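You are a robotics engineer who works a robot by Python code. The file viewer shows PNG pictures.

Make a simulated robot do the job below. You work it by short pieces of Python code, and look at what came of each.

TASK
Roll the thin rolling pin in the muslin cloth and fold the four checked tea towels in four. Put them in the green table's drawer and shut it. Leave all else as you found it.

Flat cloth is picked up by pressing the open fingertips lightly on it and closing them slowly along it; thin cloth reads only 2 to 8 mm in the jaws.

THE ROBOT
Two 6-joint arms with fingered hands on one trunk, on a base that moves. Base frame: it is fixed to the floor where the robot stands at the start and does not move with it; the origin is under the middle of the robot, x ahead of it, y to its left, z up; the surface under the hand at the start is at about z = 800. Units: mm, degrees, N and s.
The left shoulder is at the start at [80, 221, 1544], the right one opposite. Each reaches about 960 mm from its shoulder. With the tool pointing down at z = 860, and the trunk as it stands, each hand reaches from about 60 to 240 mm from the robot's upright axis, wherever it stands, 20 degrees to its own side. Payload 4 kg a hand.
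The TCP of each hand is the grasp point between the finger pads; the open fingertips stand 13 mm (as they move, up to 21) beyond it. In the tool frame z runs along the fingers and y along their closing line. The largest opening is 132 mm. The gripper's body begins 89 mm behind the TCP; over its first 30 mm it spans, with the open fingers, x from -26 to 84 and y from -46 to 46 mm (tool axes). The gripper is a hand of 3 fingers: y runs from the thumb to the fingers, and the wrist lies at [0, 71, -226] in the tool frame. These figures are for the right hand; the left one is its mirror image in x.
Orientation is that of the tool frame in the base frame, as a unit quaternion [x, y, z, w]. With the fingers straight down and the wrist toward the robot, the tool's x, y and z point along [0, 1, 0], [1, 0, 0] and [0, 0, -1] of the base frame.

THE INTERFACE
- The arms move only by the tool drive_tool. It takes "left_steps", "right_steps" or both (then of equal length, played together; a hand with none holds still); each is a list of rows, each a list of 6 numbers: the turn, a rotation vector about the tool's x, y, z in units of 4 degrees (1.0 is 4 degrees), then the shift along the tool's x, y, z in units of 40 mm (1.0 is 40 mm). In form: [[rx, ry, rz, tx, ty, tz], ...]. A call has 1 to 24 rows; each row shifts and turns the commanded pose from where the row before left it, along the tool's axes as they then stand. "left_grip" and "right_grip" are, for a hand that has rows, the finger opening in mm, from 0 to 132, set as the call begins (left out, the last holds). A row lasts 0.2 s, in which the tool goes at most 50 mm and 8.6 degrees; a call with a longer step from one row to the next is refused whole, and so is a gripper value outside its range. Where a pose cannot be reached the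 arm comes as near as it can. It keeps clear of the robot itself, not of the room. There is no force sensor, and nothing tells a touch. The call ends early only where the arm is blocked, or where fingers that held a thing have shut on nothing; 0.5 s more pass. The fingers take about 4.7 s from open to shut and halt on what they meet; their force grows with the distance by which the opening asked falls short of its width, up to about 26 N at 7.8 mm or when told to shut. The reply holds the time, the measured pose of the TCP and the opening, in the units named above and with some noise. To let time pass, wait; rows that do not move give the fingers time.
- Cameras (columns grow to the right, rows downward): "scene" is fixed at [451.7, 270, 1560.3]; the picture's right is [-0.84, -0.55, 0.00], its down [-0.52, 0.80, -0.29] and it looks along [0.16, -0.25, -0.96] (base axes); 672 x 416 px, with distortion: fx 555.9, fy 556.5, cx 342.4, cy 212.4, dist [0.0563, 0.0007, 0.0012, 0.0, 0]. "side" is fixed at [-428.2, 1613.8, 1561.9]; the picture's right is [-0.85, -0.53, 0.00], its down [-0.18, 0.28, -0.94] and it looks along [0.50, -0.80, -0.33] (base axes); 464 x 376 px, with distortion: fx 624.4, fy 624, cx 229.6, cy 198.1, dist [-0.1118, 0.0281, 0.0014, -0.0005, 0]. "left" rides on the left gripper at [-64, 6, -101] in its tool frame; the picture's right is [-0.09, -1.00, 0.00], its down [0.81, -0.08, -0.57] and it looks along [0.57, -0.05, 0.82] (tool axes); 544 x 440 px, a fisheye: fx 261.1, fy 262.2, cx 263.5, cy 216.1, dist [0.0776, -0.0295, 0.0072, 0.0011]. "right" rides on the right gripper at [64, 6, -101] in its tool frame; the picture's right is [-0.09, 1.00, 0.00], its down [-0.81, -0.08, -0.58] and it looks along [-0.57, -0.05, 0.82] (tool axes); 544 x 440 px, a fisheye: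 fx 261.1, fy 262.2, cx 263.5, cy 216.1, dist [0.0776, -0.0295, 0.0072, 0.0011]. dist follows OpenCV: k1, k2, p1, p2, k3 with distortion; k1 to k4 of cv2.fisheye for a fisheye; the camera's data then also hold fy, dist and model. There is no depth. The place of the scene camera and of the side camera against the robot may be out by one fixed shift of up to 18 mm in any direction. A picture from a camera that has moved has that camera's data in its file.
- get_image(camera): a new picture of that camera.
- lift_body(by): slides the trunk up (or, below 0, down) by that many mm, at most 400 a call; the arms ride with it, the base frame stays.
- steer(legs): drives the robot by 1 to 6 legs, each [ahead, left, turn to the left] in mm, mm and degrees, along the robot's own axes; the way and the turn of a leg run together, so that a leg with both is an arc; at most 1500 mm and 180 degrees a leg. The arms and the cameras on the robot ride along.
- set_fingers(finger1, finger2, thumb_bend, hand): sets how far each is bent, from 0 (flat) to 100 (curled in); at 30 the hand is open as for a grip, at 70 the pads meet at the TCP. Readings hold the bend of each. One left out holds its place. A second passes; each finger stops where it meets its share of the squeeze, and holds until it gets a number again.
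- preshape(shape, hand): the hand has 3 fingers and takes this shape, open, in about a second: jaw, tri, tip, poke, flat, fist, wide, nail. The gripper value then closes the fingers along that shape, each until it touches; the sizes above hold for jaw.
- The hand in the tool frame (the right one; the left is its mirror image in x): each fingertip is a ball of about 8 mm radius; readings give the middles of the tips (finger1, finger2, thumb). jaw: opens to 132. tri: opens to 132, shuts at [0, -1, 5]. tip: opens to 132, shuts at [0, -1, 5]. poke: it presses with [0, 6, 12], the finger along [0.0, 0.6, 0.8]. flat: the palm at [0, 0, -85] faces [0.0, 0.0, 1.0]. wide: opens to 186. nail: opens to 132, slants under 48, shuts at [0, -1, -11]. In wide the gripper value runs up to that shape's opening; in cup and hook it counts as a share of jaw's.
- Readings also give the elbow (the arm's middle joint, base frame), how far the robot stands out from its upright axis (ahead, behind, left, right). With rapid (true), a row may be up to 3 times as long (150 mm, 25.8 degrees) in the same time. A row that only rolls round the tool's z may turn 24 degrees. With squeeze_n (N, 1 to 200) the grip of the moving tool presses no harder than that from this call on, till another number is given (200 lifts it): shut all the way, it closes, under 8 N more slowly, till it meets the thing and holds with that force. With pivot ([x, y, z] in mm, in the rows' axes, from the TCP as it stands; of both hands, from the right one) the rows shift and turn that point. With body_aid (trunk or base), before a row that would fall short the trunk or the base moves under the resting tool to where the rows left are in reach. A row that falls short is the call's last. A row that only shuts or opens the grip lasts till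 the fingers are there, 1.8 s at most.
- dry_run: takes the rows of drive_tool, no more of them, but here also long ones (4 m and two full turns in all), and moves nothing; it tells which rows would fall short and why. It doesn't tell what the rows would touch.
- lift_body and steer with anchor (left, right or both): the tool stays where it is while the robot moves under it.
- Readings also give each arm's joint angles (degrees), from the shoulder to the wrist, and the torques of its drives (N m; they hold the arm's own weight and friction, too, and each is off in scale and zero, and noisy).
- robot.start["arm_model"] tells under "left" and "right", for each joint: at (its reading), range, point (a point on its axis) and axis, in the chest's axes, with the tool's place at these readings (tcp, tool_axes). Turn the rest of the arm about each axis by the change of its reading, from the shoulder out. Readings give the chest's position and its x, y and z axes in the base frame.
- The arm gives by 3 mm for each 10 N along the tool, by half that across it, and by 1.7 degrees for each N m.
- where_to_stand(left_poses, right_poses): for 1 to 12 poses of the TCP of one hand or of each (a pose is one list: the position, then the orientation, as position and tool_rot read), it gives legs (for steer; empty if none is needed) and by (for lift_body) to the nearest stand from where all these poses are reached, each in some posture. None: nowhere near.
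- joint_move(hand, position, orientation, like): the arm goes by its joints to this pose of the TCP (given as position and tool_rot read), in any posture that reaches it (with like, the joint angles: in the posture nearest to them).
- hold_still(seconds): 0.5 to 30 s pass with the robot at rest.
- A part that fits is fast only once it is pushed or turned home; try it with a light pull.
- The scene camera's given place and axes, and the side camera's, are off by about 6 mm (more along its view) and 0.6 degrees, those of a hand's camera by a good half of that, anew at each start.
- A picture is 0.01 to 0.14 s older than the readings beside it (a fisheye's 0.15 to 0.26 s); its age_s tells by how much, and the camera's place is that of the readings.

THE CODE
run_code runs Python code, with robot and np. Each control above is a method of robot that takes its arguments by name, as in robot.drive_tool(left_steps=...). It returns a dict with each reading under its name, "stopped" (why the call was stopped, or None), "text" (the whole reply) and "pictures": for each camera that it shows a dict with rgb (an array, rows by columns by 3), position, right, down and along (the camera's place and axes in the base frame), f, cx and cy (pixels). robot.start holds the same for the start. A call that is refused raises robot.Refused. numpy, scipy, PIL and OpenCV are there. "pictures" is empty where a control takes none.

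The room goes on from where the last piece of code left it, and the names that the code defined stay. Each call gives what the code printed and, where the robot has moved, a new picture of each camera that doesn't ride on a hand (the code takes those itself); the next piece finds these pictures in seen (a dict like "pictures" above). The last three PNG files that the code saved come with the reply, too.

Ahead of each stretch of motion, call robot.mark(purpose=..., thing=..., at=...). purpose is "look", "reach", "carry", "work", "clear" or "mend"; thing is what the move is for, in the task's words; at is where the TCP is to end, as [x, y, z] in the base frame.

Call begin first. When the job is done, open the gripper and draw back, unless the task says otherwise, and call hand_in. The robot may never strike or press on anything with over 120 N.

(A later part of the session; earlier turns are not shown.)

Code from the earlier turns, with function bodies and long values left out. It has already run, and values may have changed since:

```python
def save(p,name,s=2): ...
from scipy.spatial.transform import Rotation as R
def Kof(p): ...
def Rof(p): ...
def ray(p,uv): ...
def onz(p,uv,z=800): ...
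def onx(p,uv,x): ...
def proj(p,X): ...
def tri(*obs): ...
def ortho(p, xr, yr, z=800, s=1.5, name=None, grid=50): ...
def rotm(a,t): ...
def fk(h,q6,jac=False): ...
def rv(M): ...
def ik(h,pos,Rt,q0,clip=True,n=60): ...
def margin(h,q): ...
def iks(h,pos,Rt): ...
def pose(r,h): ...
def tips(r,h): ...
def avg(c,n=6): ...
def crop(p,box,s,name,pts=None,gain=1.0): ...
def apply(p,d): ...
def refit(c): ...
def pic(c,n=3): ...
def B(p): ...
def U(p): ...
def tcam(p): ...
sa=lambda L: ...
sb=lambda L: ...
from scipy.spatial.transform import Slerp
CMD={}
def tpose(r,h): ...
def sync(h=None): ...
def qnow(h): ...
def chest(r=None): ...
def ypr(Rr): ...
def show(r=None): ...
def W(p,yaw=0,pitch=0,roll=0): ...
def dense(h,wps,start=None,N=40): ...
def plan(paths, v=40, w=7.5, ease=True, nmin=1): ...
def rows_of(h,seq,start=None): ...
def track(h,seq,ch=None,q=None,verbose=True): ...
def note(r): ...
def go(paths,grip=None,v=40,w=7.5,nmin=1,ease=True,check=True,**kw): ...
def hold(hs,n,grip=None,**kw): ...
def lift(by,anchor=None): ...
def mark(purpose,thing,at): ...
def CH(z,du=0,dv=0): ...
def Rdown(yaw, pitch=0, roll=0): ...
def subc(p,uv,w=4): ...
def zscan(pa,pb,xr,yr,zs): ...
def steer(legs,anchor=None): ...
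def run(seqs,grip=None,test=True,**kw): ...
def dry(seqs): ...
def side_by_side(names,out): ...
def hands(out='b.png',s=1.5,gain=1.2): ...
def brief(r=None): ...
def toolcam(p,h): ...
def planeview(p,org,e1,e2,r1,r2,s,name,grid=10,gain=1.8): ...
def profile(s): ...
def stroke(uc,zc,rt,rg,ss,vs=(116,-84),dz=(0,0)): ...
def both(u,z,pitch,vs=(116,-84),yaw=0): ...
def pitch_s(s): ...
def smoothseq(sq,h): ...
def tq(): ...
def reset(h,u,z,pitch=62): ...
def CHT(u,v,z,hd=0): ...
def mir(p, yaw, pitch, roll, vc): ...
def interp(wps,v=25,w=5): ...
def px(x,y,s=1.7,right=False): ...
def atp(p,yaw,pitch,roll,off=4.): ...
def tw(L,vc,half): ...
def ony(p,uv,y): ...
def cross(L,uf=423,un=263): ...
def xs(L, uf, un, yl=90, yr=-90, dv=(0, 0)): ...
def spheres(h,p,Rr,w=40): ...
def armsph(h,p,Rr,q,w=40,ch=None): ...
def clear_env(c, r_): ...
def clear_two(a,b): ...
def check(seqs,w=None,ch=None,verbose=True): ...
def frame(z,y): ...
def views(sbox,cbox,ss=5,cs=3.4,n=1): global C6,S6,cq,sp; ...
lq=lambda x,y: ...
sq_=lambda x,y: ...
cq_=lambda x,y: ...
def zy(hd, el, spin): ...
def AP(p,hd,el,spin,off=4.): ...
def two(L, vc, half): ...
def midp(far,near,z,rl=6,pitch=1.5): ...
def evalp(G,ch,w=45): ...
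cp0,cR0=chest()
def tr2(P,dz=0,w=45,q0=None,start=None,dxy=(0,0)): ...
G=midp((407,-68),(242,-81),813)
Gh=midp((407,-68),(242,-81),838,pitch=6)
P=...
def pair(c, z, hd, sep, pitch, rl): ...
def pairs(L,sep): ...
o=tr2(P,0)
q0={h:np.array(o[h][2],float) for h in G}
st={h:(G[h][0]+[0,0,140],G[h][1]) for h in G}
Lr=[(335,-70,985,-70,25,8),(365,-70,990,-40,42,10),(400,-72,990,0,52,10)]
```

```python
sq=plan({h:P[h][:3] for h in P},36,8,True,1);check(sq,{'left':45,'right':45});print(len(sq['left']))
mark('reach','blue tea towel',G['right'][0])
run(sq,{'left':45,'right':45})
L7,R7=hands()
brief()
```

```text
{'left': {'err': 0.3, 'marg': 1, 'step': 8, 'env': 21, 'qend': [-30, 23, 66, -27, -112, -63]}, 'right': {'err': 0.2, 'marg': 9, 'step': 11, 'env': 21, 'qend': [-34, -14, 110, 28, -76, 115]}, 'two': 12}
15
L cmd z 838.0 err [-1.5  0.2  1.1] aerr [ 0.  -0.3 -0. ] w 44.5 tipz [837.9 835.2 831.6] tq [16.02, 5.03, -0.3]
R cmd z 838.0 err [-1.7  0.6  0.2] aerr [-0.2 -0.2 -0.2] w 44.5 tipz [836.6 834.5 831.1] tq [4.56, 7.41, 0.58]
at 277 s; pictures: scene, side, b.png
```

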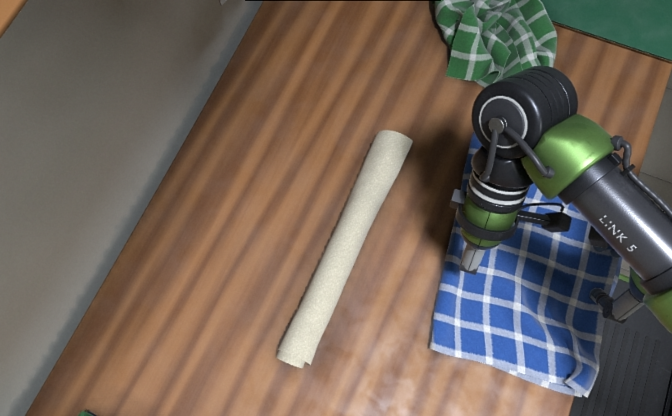

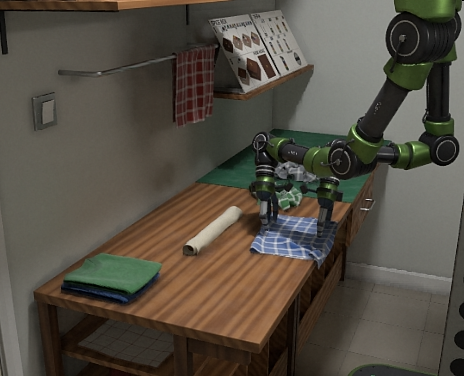

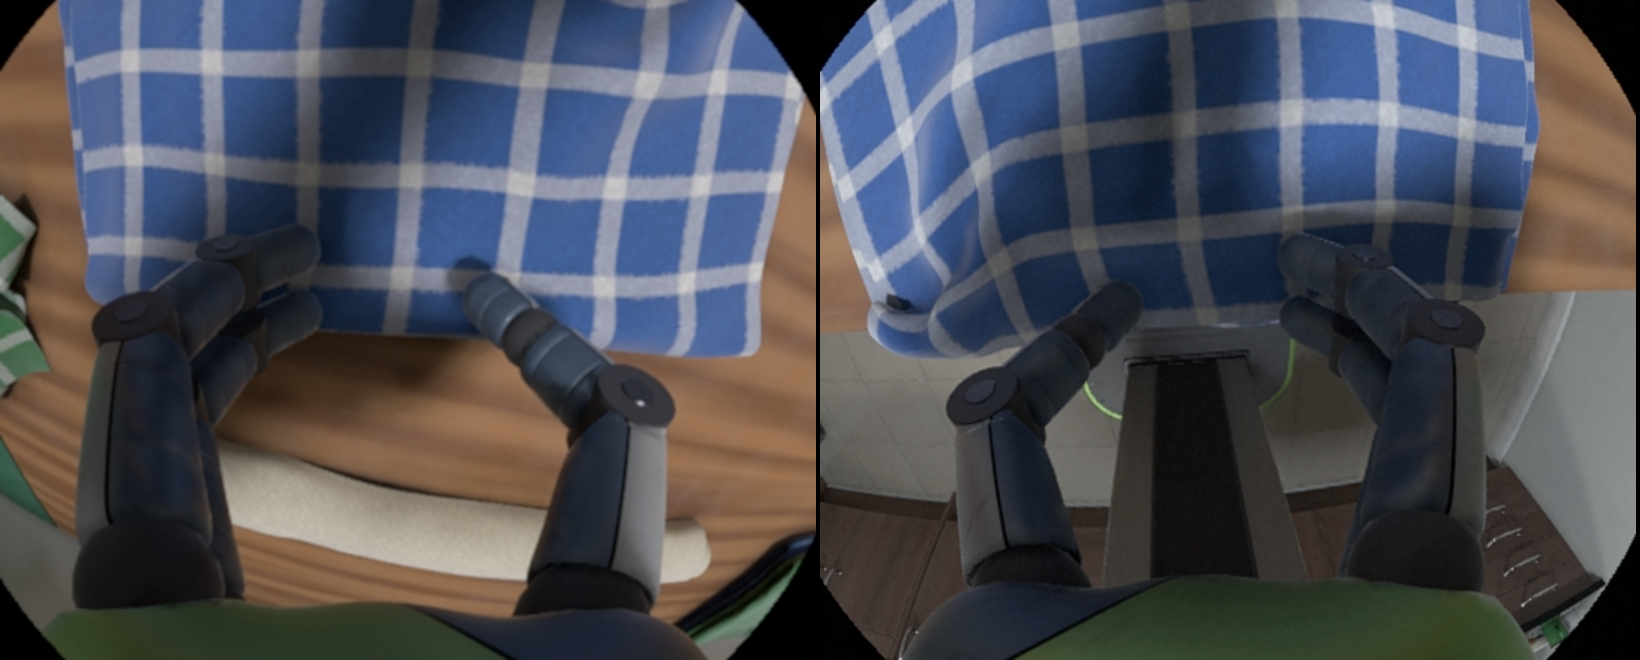

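```python
G=midp((406,-68),(244,-80),813,rl=5.5)
sq=plan({h:[G[h]] for h in G},10,7.5,True,1);check(sq,{'left':45,'right':45})
run(sq);brief()
mark('work','blue tea towel',G['right'][0])
hold(['left','right'],9,{'left':0,'right':0});brief()
L7,R7=hands()
```

```text
{'left': {'err': 0.3, 'marg': 4, 'step': 4, 'env': -2, 'qend': [-32, 26, 56, -29, -109, -59]}, 'right': {'err': 0.3, 'marg': 38, 'step': 2, 'env': -2, 'qend': [-30, -14, 106, 34, -71, 109]}, 'two': 11}
L cmd z 813.0 err [-0.9 -0.8  3. ] aerr [ 0.2 -0.2  0.1] w 44.9 tipz [812.2 809.8 811.1] tq [13.81, 2.63, -0.07]
R cmd z 813.0 err [-1.3  0.5  3.3] aerr [-0.2  0.  -0.1] w 45.2 tipz [812.2 811.1 811.1] tq [4.57, 4.71, 0.38]
L cmd z 813.0 err [-1.2 -1.4  3.2] aerr [ 0.1 -0.2  0.2] w 1.4 tipz [812.7 810.  814. ] tq [14.03, 3.39, 0.16]
R cmd z 813.0 err [-0.4 -0.1  2.3] aerr [ 0.  -0.2 -0.1] w 5.4 tipz [811.3 811.2 811.6] tq [3.04, 4.83, 0.11]
at 283 s; pictures: scene, side, b.png
```

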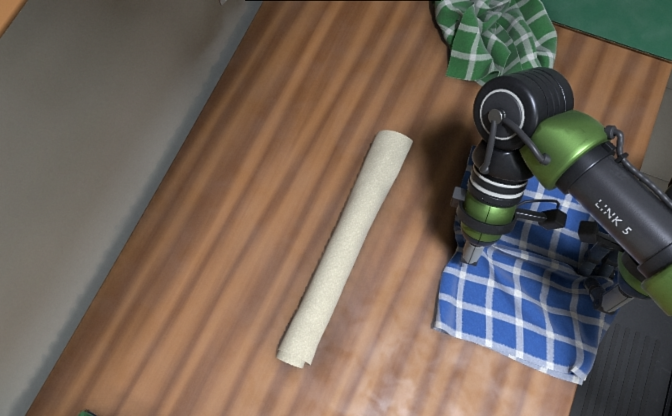

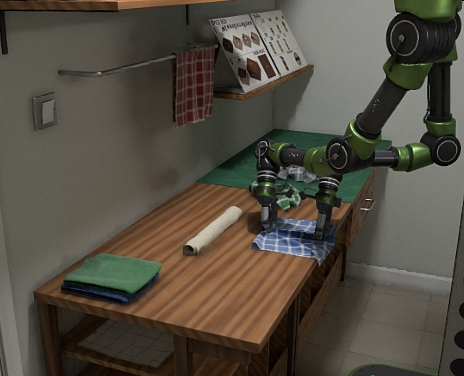

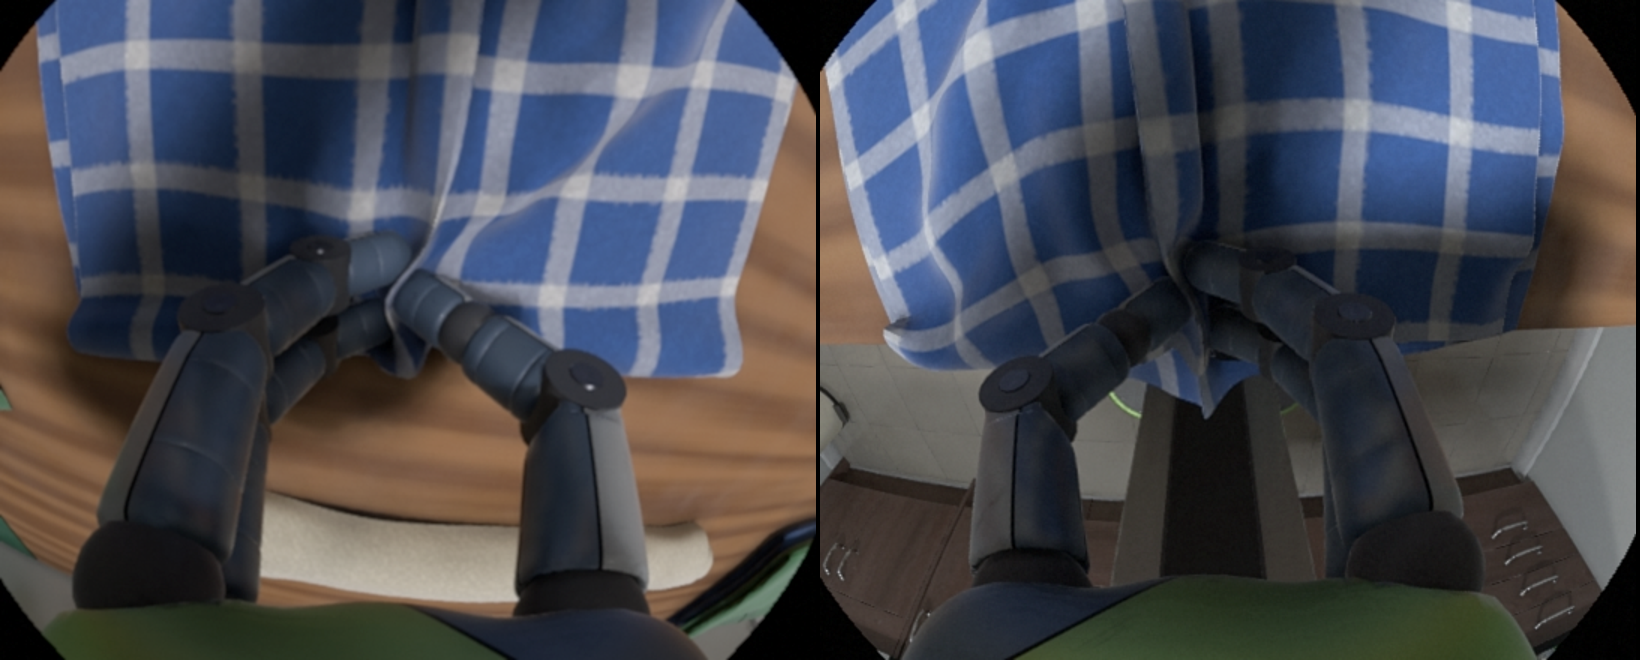

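```python
mark('work','blue tea towel',G['right'][0]+[0,0,145])
lift(60)
L7,R7=hands();brief()
S6=tcam(pic('side',3));crop(S6,(200,150,370,290),6,'c.png',gain=1.4)
```

```text
L cmd z 873.0 err [-1.  -0.4  0.1] aerr [ 0.2 -0.2  0.2] w 0.9 tipz [869.6 866.7 870.9] tq [15.78, 6.15, -0.01]
R cmd z 873.0 err [-0.6  0.1 -0.3] aerr [-0.2  0.  -0.1] w 5.3 tipz [868.7 868.5 870.1] tq [4.13, 6.88, 0.28]
at 285 s; pictures: scene, side, b.png, c.png
```

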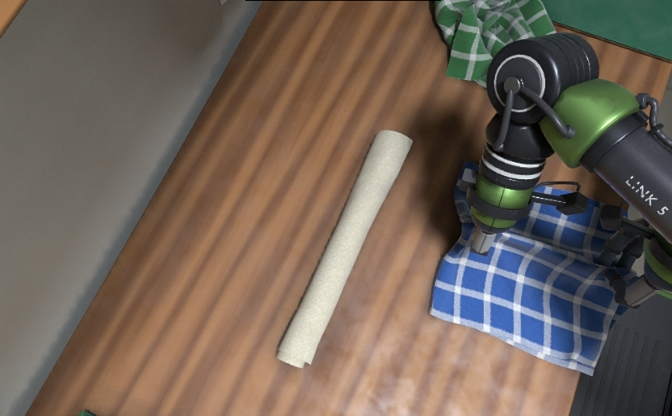

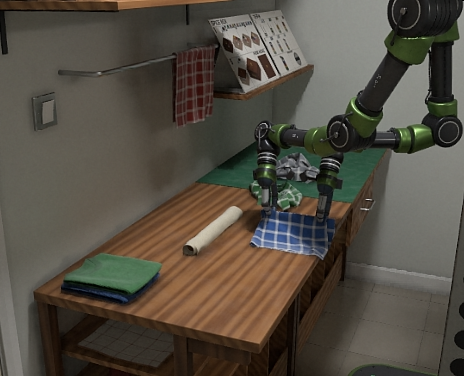

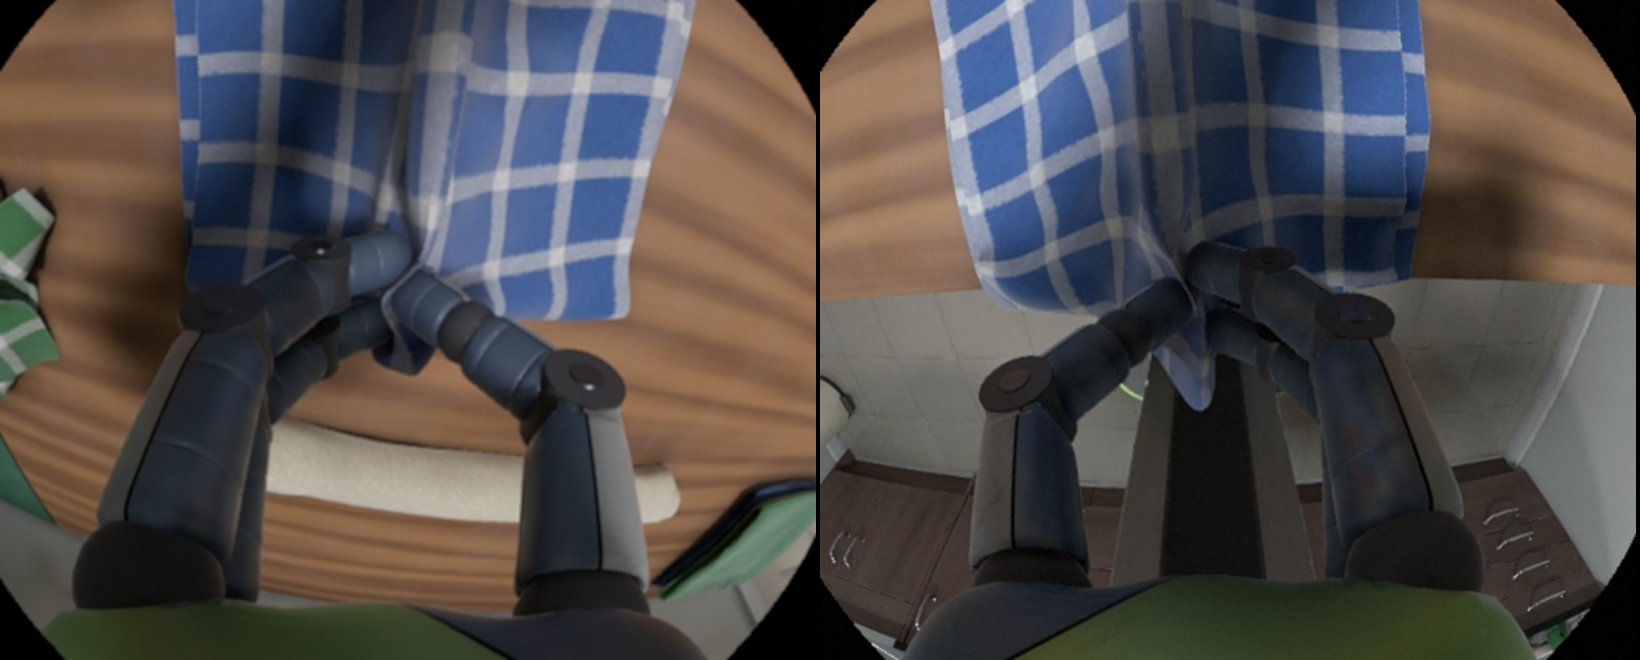

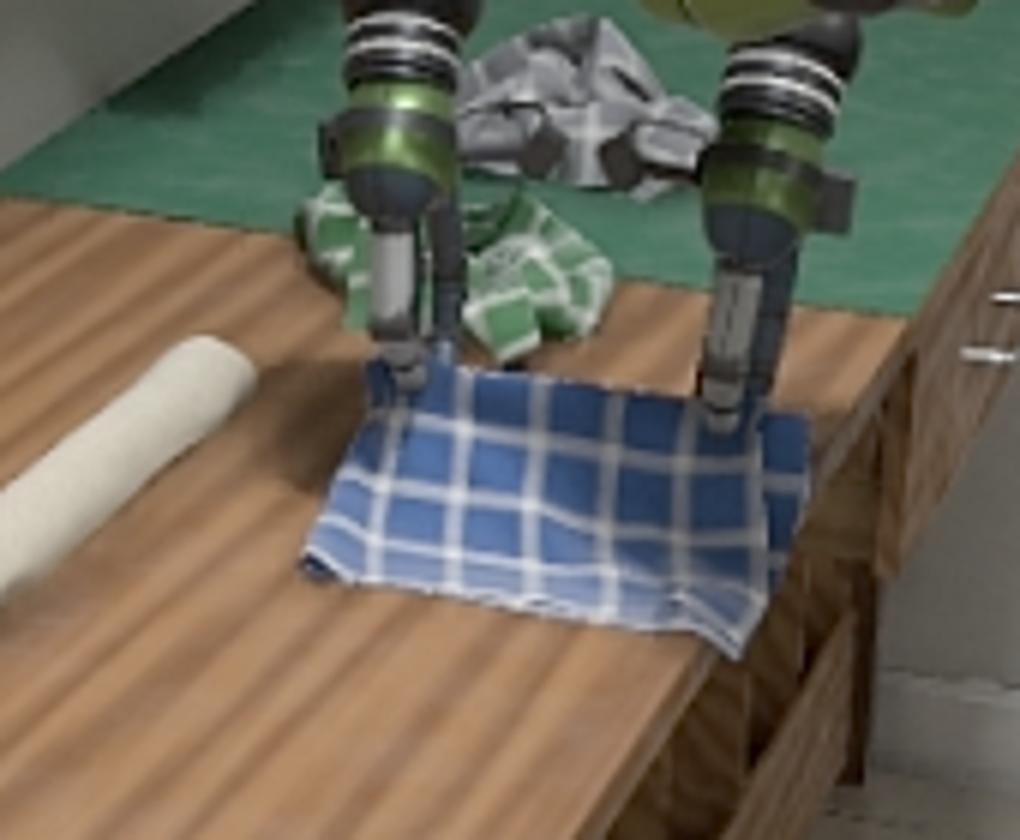

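```python
lift(85)
Lr=[(335,-66,990,-72,22,8),(365,-40,995,-38,40,10),(400,0,990,0,50,10)]
P=pairs(Lr,164)
sq=plan(P,30,7.5,True,1);check(sq,{'left':0,'right':0});print(len(sq['left']))
mark('carry','blue tea towel',P['right'][-1][0])
run(sq)
L7,R7=hands();brief()
S6=tcam(pic('side',3));crop(S6,(200,130,370,270),6,'c.png',gain=1.4)
```

```text
{'left': {'err': 0.2, 'marg': 4, 'step': 7, 'env': 150, 'qend': [-5, -13, 106, 7, -83, -2]}, 'right': {'err': 0.2, 'marg': 25, 'step': 9, 'env': 150, 'qend': [-30, -6, 100, 2, -81, 23]}, 'two': 14}
16
L cmd z 992.5 err [-1.2 -0.4  0.7] aerr [-0.3 -0.2 -0.2] w 0.9 tipz [994.2 993.  985.9] tq [3.5, 5.62, 0.58]
R cmd z 992.5 err [-0.4  1.2  0.7] aerr [-0.2 -0.2 -0.1] w 5.1 tipz [991.5 992.2 981.8] tq [6.0, 6.45, 0.34]
at 292 s; pictures: scene, side, b.png, c.png
```

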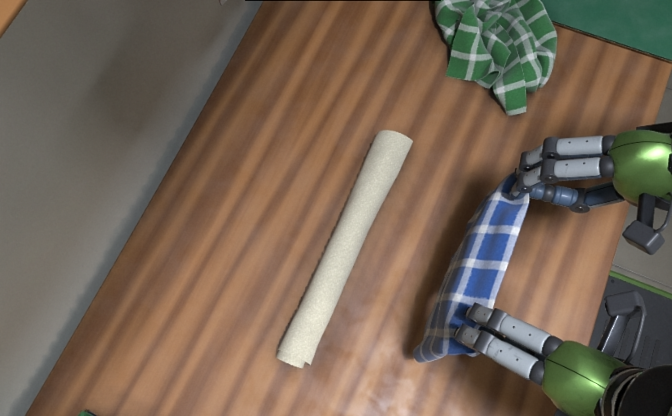

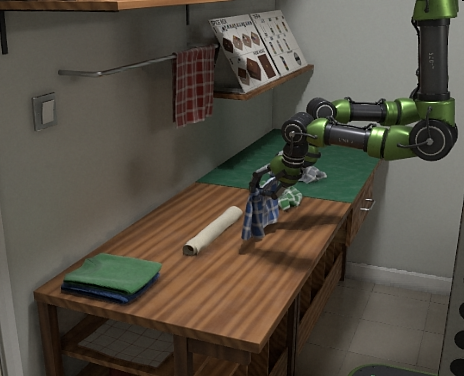

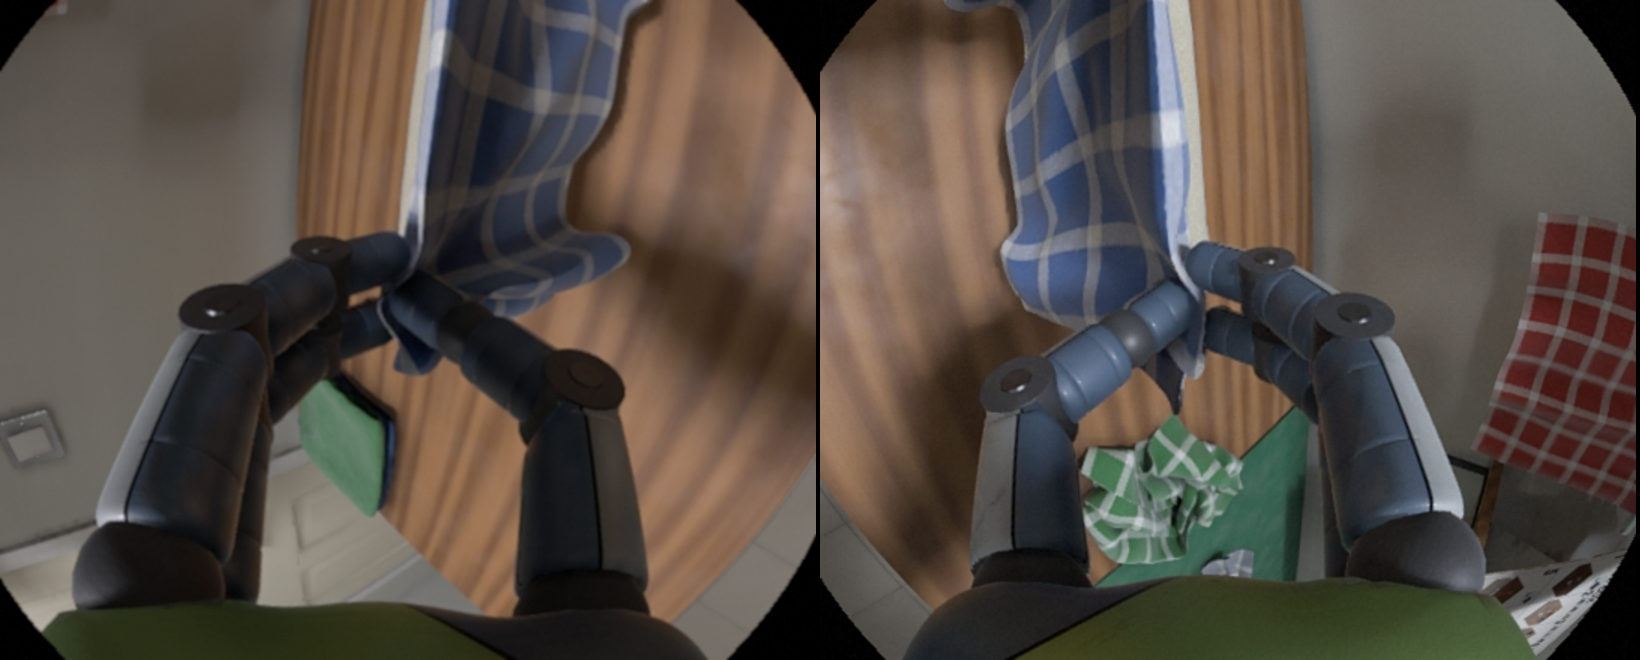

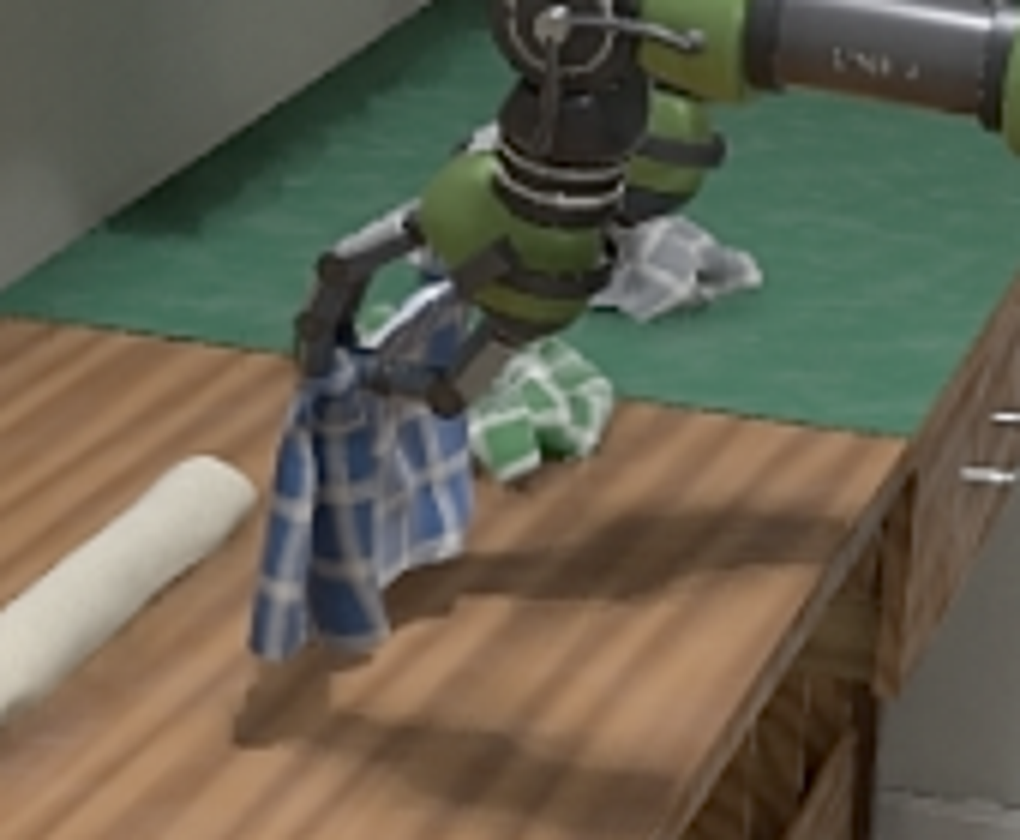

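```python
print(ony(S6,(200+270/6-.5,130+658/6-.5),110),ony(S6,(200+355/6-.5,130+650/6-.5),85),ony(S6,(200+465/6-.5,130+545/6-.5),-100))
Lay=[(450,50,972,0,52,10),(455,80,952,0,52,10),(390,85,932,0,52,10),(310,85,885,0,53,10),(250,85,846,0,55,10),(221,85,829,0,56,10)]
P=pairs(Lay,166)
sq=plan(P,28,7.5,True,1);check(sq,{'left':0,'right':0});print(len(sq['left']),dry(sq))
cp0,cR0=chest()
for h in sq:print(track(h,sq[h],verbose=False)[2][-1].round())
```

```text
[[418.8 110.  846.1]] [[384.4  85.  846.1]] [[ 387.7 -100.   832.5]]
{'left': {'err': 0.0, 'marg': 33, 'step': 6, 'env': 12, 'qend': [31, -29, 85, 20, -48, -51]}, 'right': {'err': 0.2, 'marg': 35, 'step': 6, 'env': 12, 'qend': [-69, -8, 70, -15, -50, 71]}, 'two': 32}
15 [('left hand would fall short', "row 12, 13, 14, 15 (row 12: the arm would meet the robot's body; short by 8.0 mm and 0.0 degrees; no clear posture reaches the last pose from here; it does with the base 100.0 mm ahead and 0.0 to the left; it does with the tool turned by [6.0, 12.0, 8.0] degrees about the base axes; with body_aid the robot looks for a place from which the rows are in reach)")]
[[-150.   72. 1238.]
 [  73.  208. 1014.]]
[[ -26. -304. 1208.]
 [  73.  -38. 1014.]]
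at 292 s; pictures: scene, side
```

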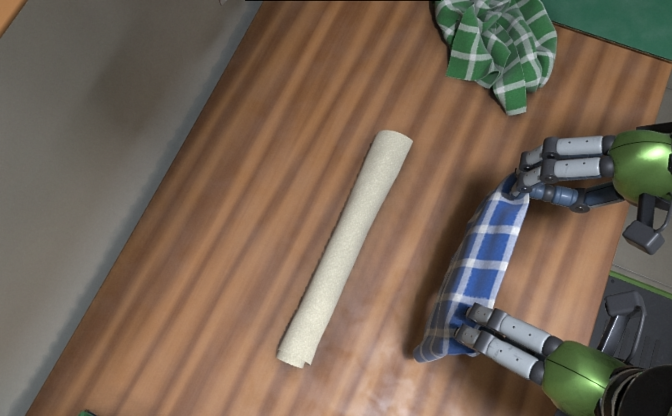

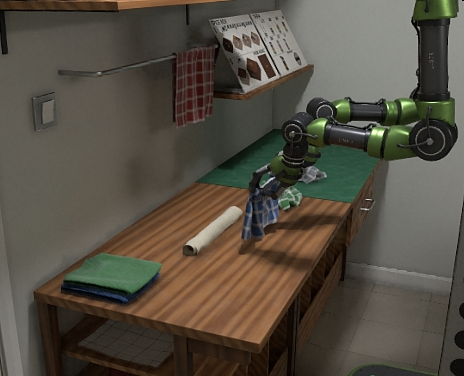

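```python
for du,dv in [(0,90),(-30,90),(-60,90),(-30,130)]:
    L_=[(u-du,v-dv,z,a,b,c) for u,v,z,a,b,c in [(455,88,955,0,52,10),(390,88,932,0,52,10),(310,88,885,0,53,10),(250,88,846,0,55,10),(221,88,829,0,56,10),(165,88,845,0,56,10)]]
    sq=plan(pairs(L_,166),28,7.5,True,1);print(du,dv,check(sq,{'left':0,'right':0},verbose=False),dry(sq))
```

```text
0 90 {'left': {'err': 0.1, 'marg': 28, 'step': 10, 'env': 13, 'qend': [-36, -38, 91, -5, -36, 32]}, 'right': {'err': 0.0, 'marg': 30, 'step': 9, 'env': 13, 'qend': [-77, -23, 85, -17, -52, 79]}, 'two': 32} []
-30 90 {'left': {'err': 0.0, 'marg': 31, 'step': 6, 'env': 9, 'qend': [-23, -35, 90, 2, -38, 14]}, 'right': {'err': 0.0, 'marg': 35, 'step': 8, 'env': 9, 'qend': [-68, -22, 84, -15, -50, 69]}, 'two': 32} []
-60 90 {'left': {'err': 0.3, 'marg': 33, 'step': 7, 'env': 5, 'qend': [-16, -32, 89, 5, -41, 5]}, 'right': {'err': 0.0, 'marg': 34, 'step': 7, 'env': 5, 'qend': [-59, -20, 83, -12, -49, 59]}, 'two': 32} []
-30 130 {'left': {'err': 0.0, 'marg': 33, 'step': 8, 'env': 9, 'qend': [-45, -32, 89, -8, -41, 43]}, 'right': {'err': 0.0, 'marg': 34, 'step': 9, 'env': 9, 'qend': [-62, -27, 87, -13, -47, 62]}, 'two': 32} []
at 292 s; pictures: scene, side
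```

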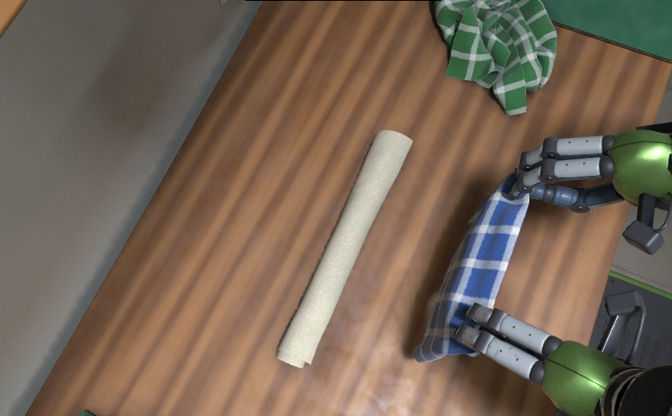

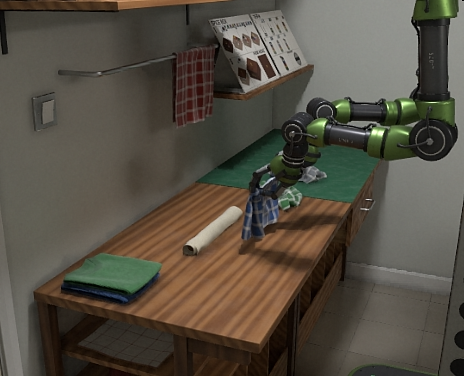

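```python
mark('carry','blue tea towel',(223,5,830))
steer([[0,90,0]])
Lay=[(440,88,978,0,52,10),(440,88,962,0,52,10),(385,88,940,0,52,10),(310,88,890,0,53,10),(252,88,848,0,55,10),(224,88,829,0,56,10)]
P=pairs(Lay,166)
sq=plan(P,26,7.5,True,1);check(sq,{'left':0,'right':0})
run(sq)
L7,R7=hands();brief()
C6=tcam(pic('scene',2));ortho(C6,(180,500),(-100,260),808,2.5,'a.png')
S6=tcam(pic('side',3));crop(S6,(200,170,370,310),6,'c.png',gain=1.4)
```

```text
{'left': {'err': 0.2, 'marg': 33, 'step': 5, 'env': 12, 'qend': [-15, -30, 85, 6, -38, 3]}, 'right': {'err': 0.2, 'marg': 34, 'step': 6, 'env': 12, 'qend': [-60, -18, 79, -13, -46, 60]}, 'two': 31}
L cmd z 831.2 err [0.5 0.6 0.2] aerr [-0.  -0.1 -0. ] w 0.9 tipz [832.7 831.9 823.7] tq [-4.53, 2.89, 0.5]
R cmd z 831.2 err [0.2 3.4 1.1] aerr [ 0.3 -0.  -0. ] w 5.1 tipz [831.  831.7 820.2] tq [-0.55, 3.8, -0.19]
at 298 s; pictures: scene, side, b.png, a.png, c.png
```

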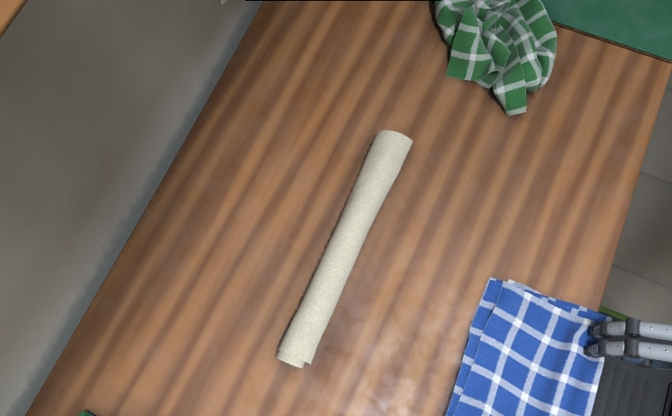

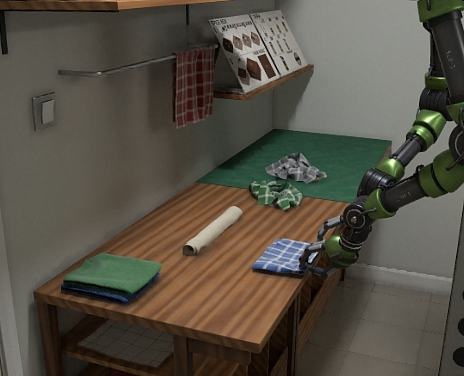

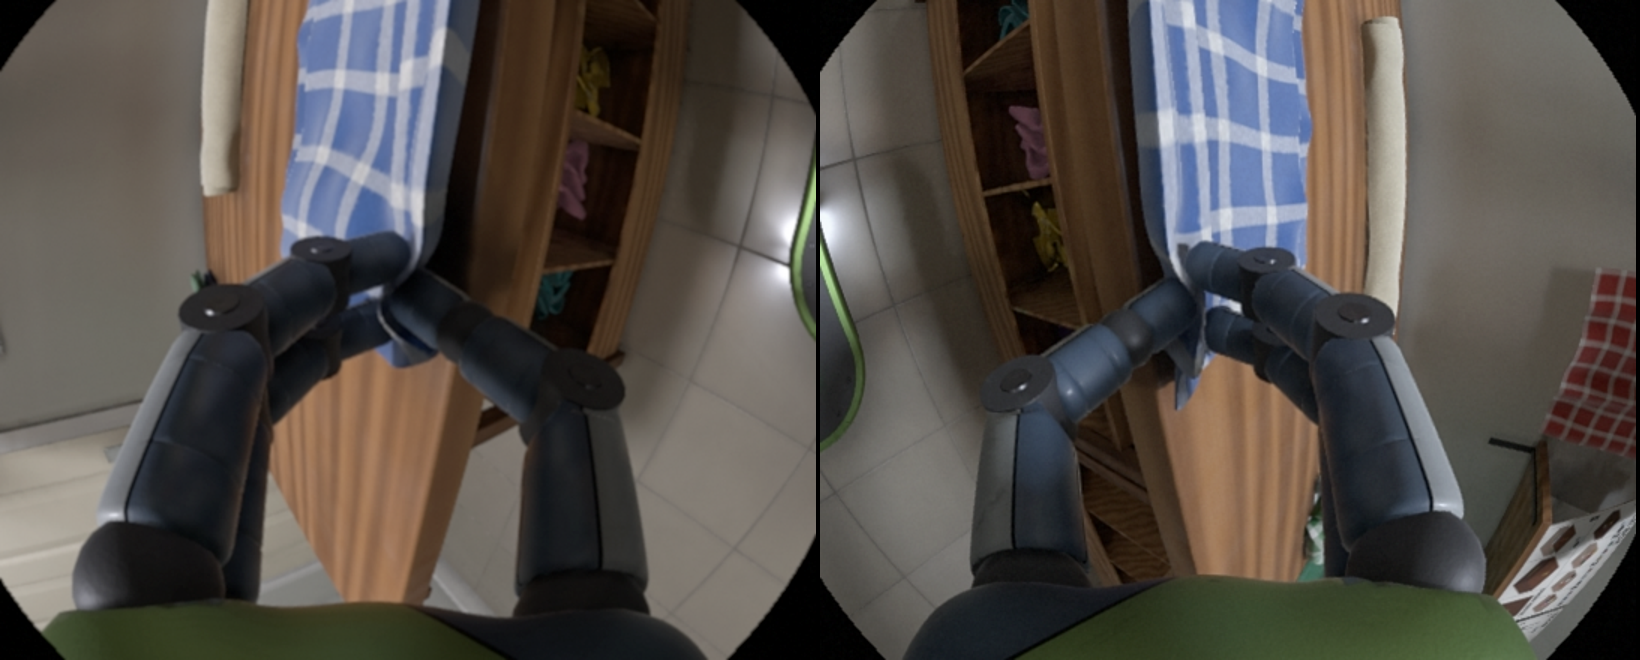

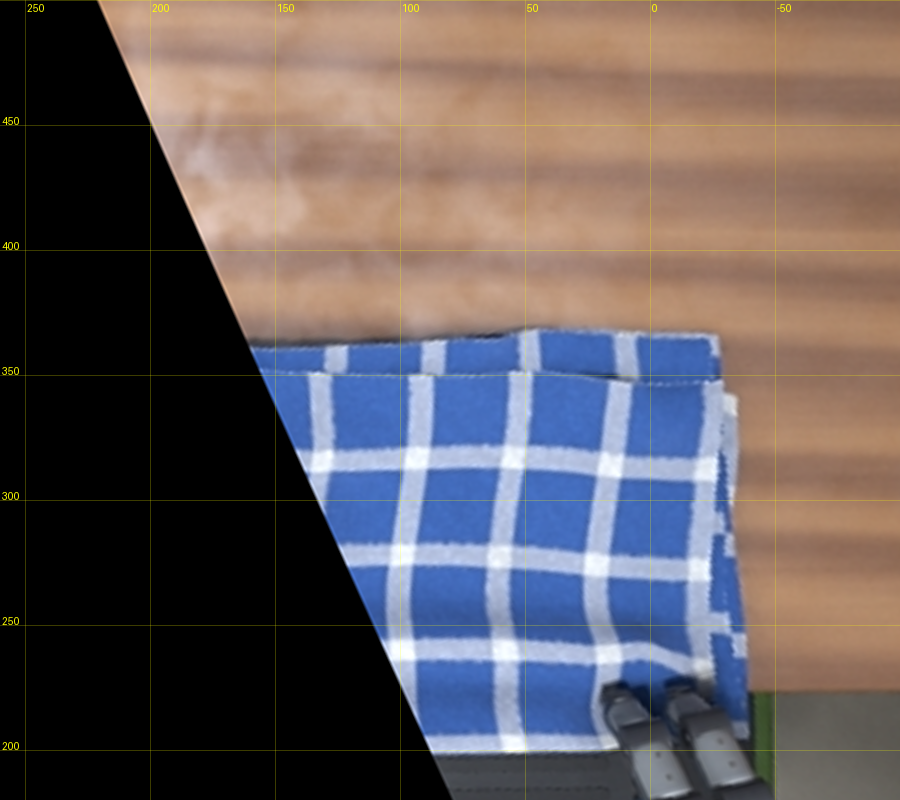

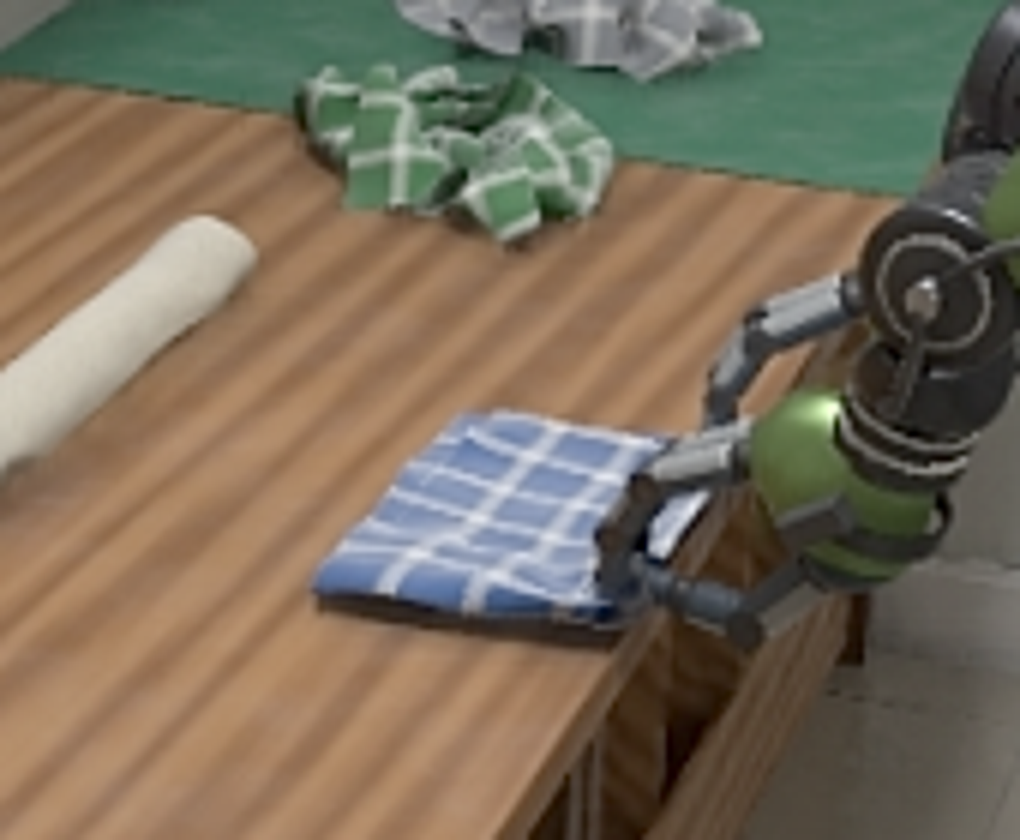

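```python
P={h:[(CMD[h][0]+[-8,0,-3],CMD[h][1])] for h in('left','right')}
run(plan(P,8,7.5,True,1))
P={h:[(CMD[h][0]+[-25,0,0],CMD[h][1]),(CMD[h][0]+[-48,0,25],CMD[h][1])] for h in('left','right')}
sq=plan(P,16,7.5,True,1);sq={h:[CMD[h]]*4+sq[h] for h in sq};check(sq,{'left':26,'right':26})
mark('clear','blue tea towel',P['right'][-1][0])
run(sq,{'left':28,'right':28})
L7,R7=hands();brief()
C6=tcam(pic('scene',2));ortho(C6,(180,500),(-100,260),808,2.5,'a.png')
S6=tcam(pic('side',3));crop(S6,(200,170,370,310),6,'c.png',gain=1.4)
```

```text
{'left': {'err': 0.2, 'marg': 28, 'step': 5, 'env': 7, 'qend': [-33, -38, 92, -3, -37, 27]}, 'right': {'err': 0.2, 'marg': 31, 'step': 4, 'env': 7, 'qend': [-76, -23, 86, -16, -52, 77]}, 'two': 33}
L cmd z 853.2 err [-0.2  0.8 -0.4] aerr [ 0.1 -0.   0.1] w 28.1 tipz [868.9 867.1 831.1] tq [-5.05, 2.67, 0.45]
R cmd z 853.2 err [0.2 1.2 0.3] aerr [ 0.   0.1 -0.1] w 28.6 tipz [870.5 867.9 831.7] tq [1.04, 5.38, 0.61]
at 303 s; pictures: scene, side, b.png, a.png, c.png
```

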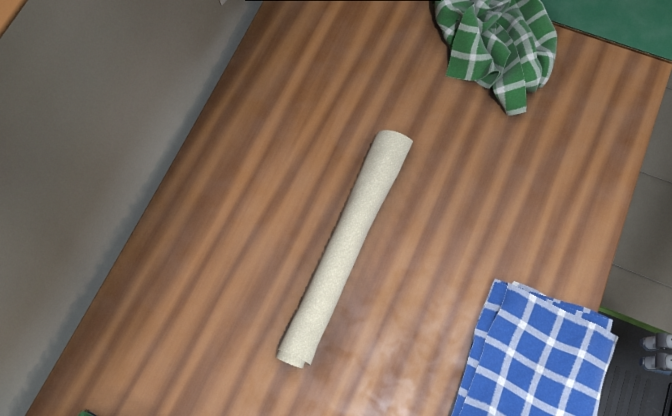

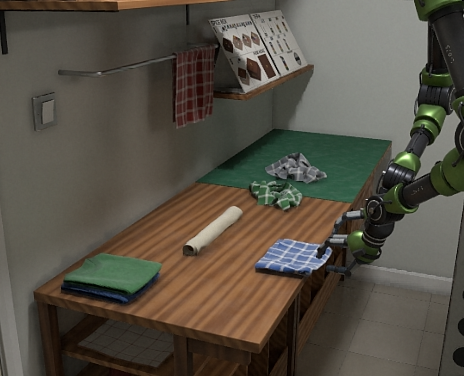

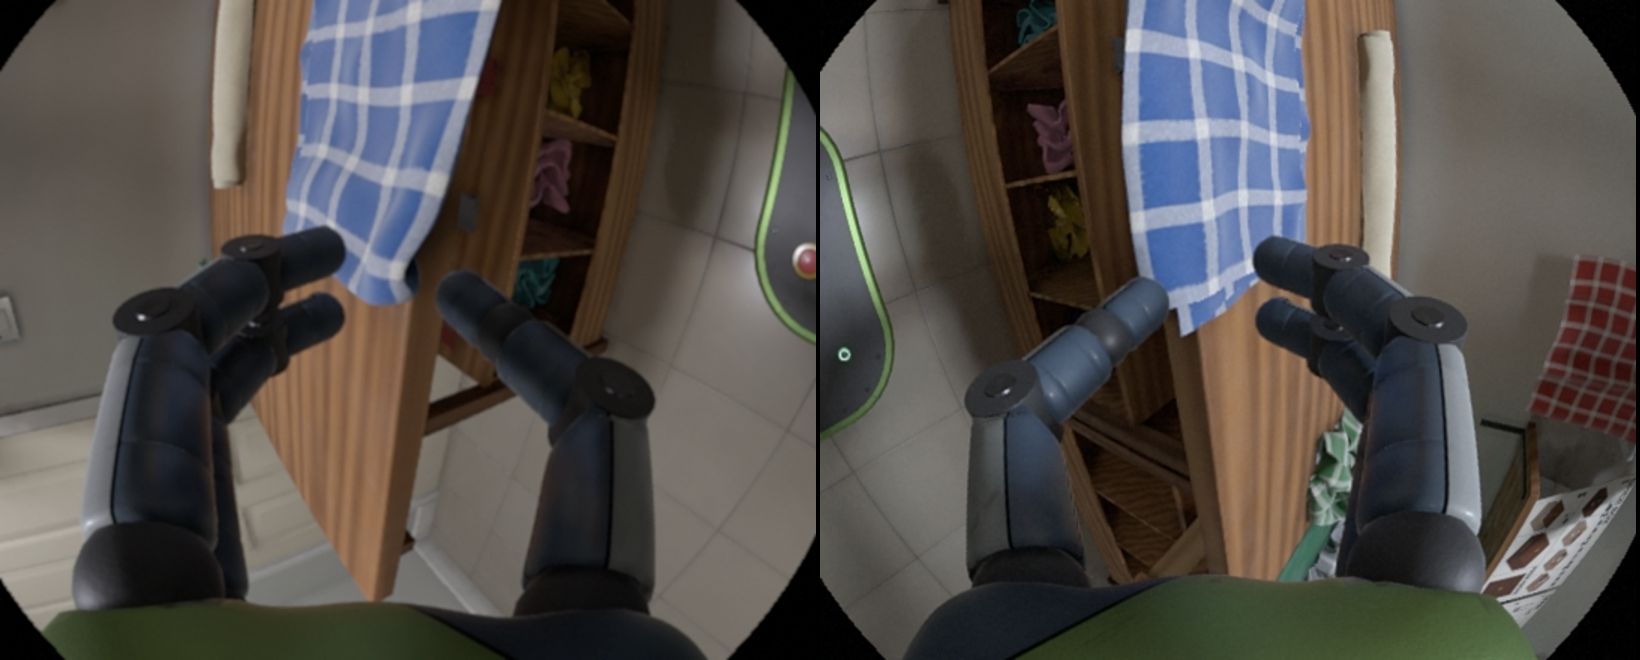

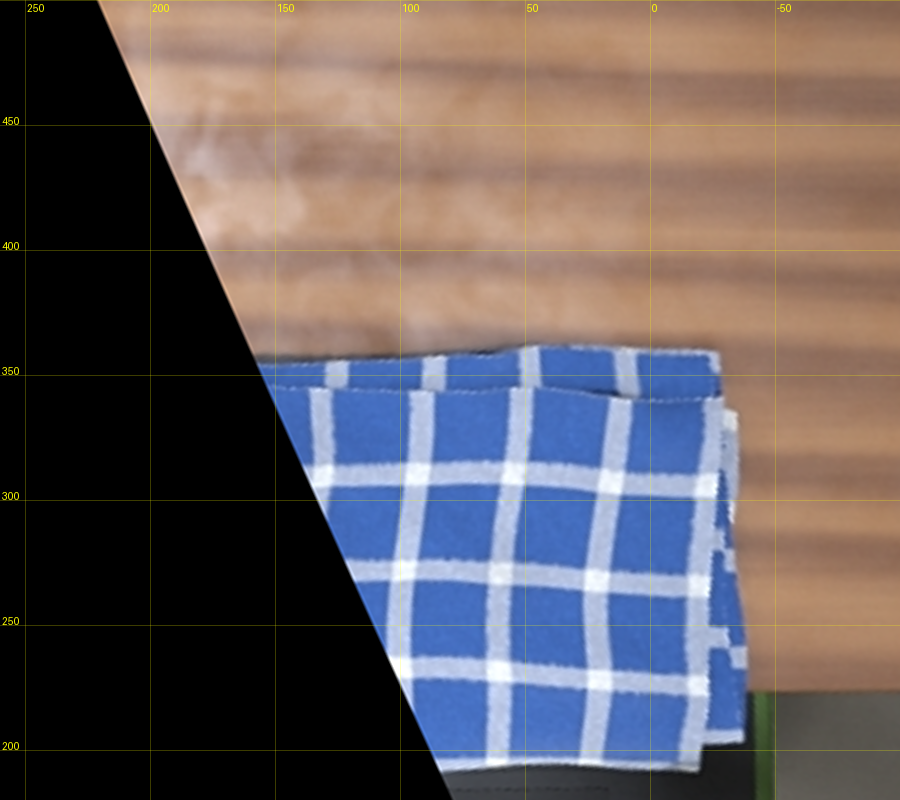

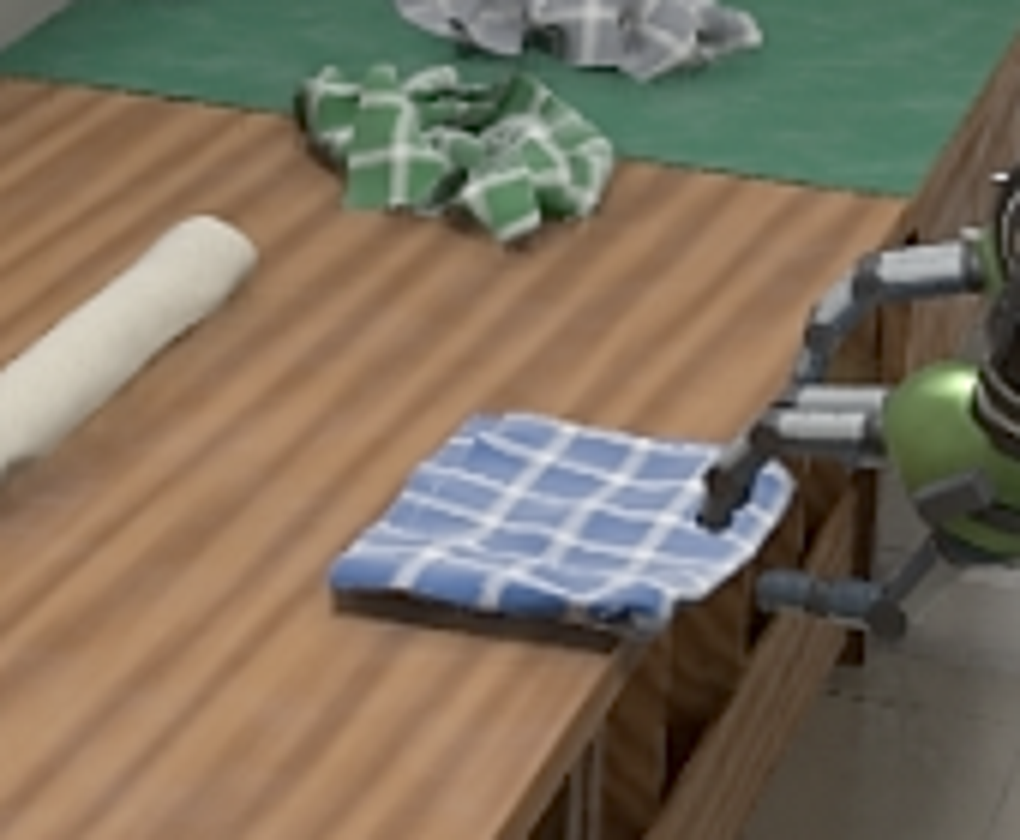

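```python
C6=tcam(pic('scene',4));S6=tcam(pic('side',5))
crop(C6,(420,0,570,125),8,'a.png',gain=1.3)
crop(S6,(240,170,315,220),16,'c.png',gain=1.4)
```

```text
at 303 s; pictures: a.png, c.png
```

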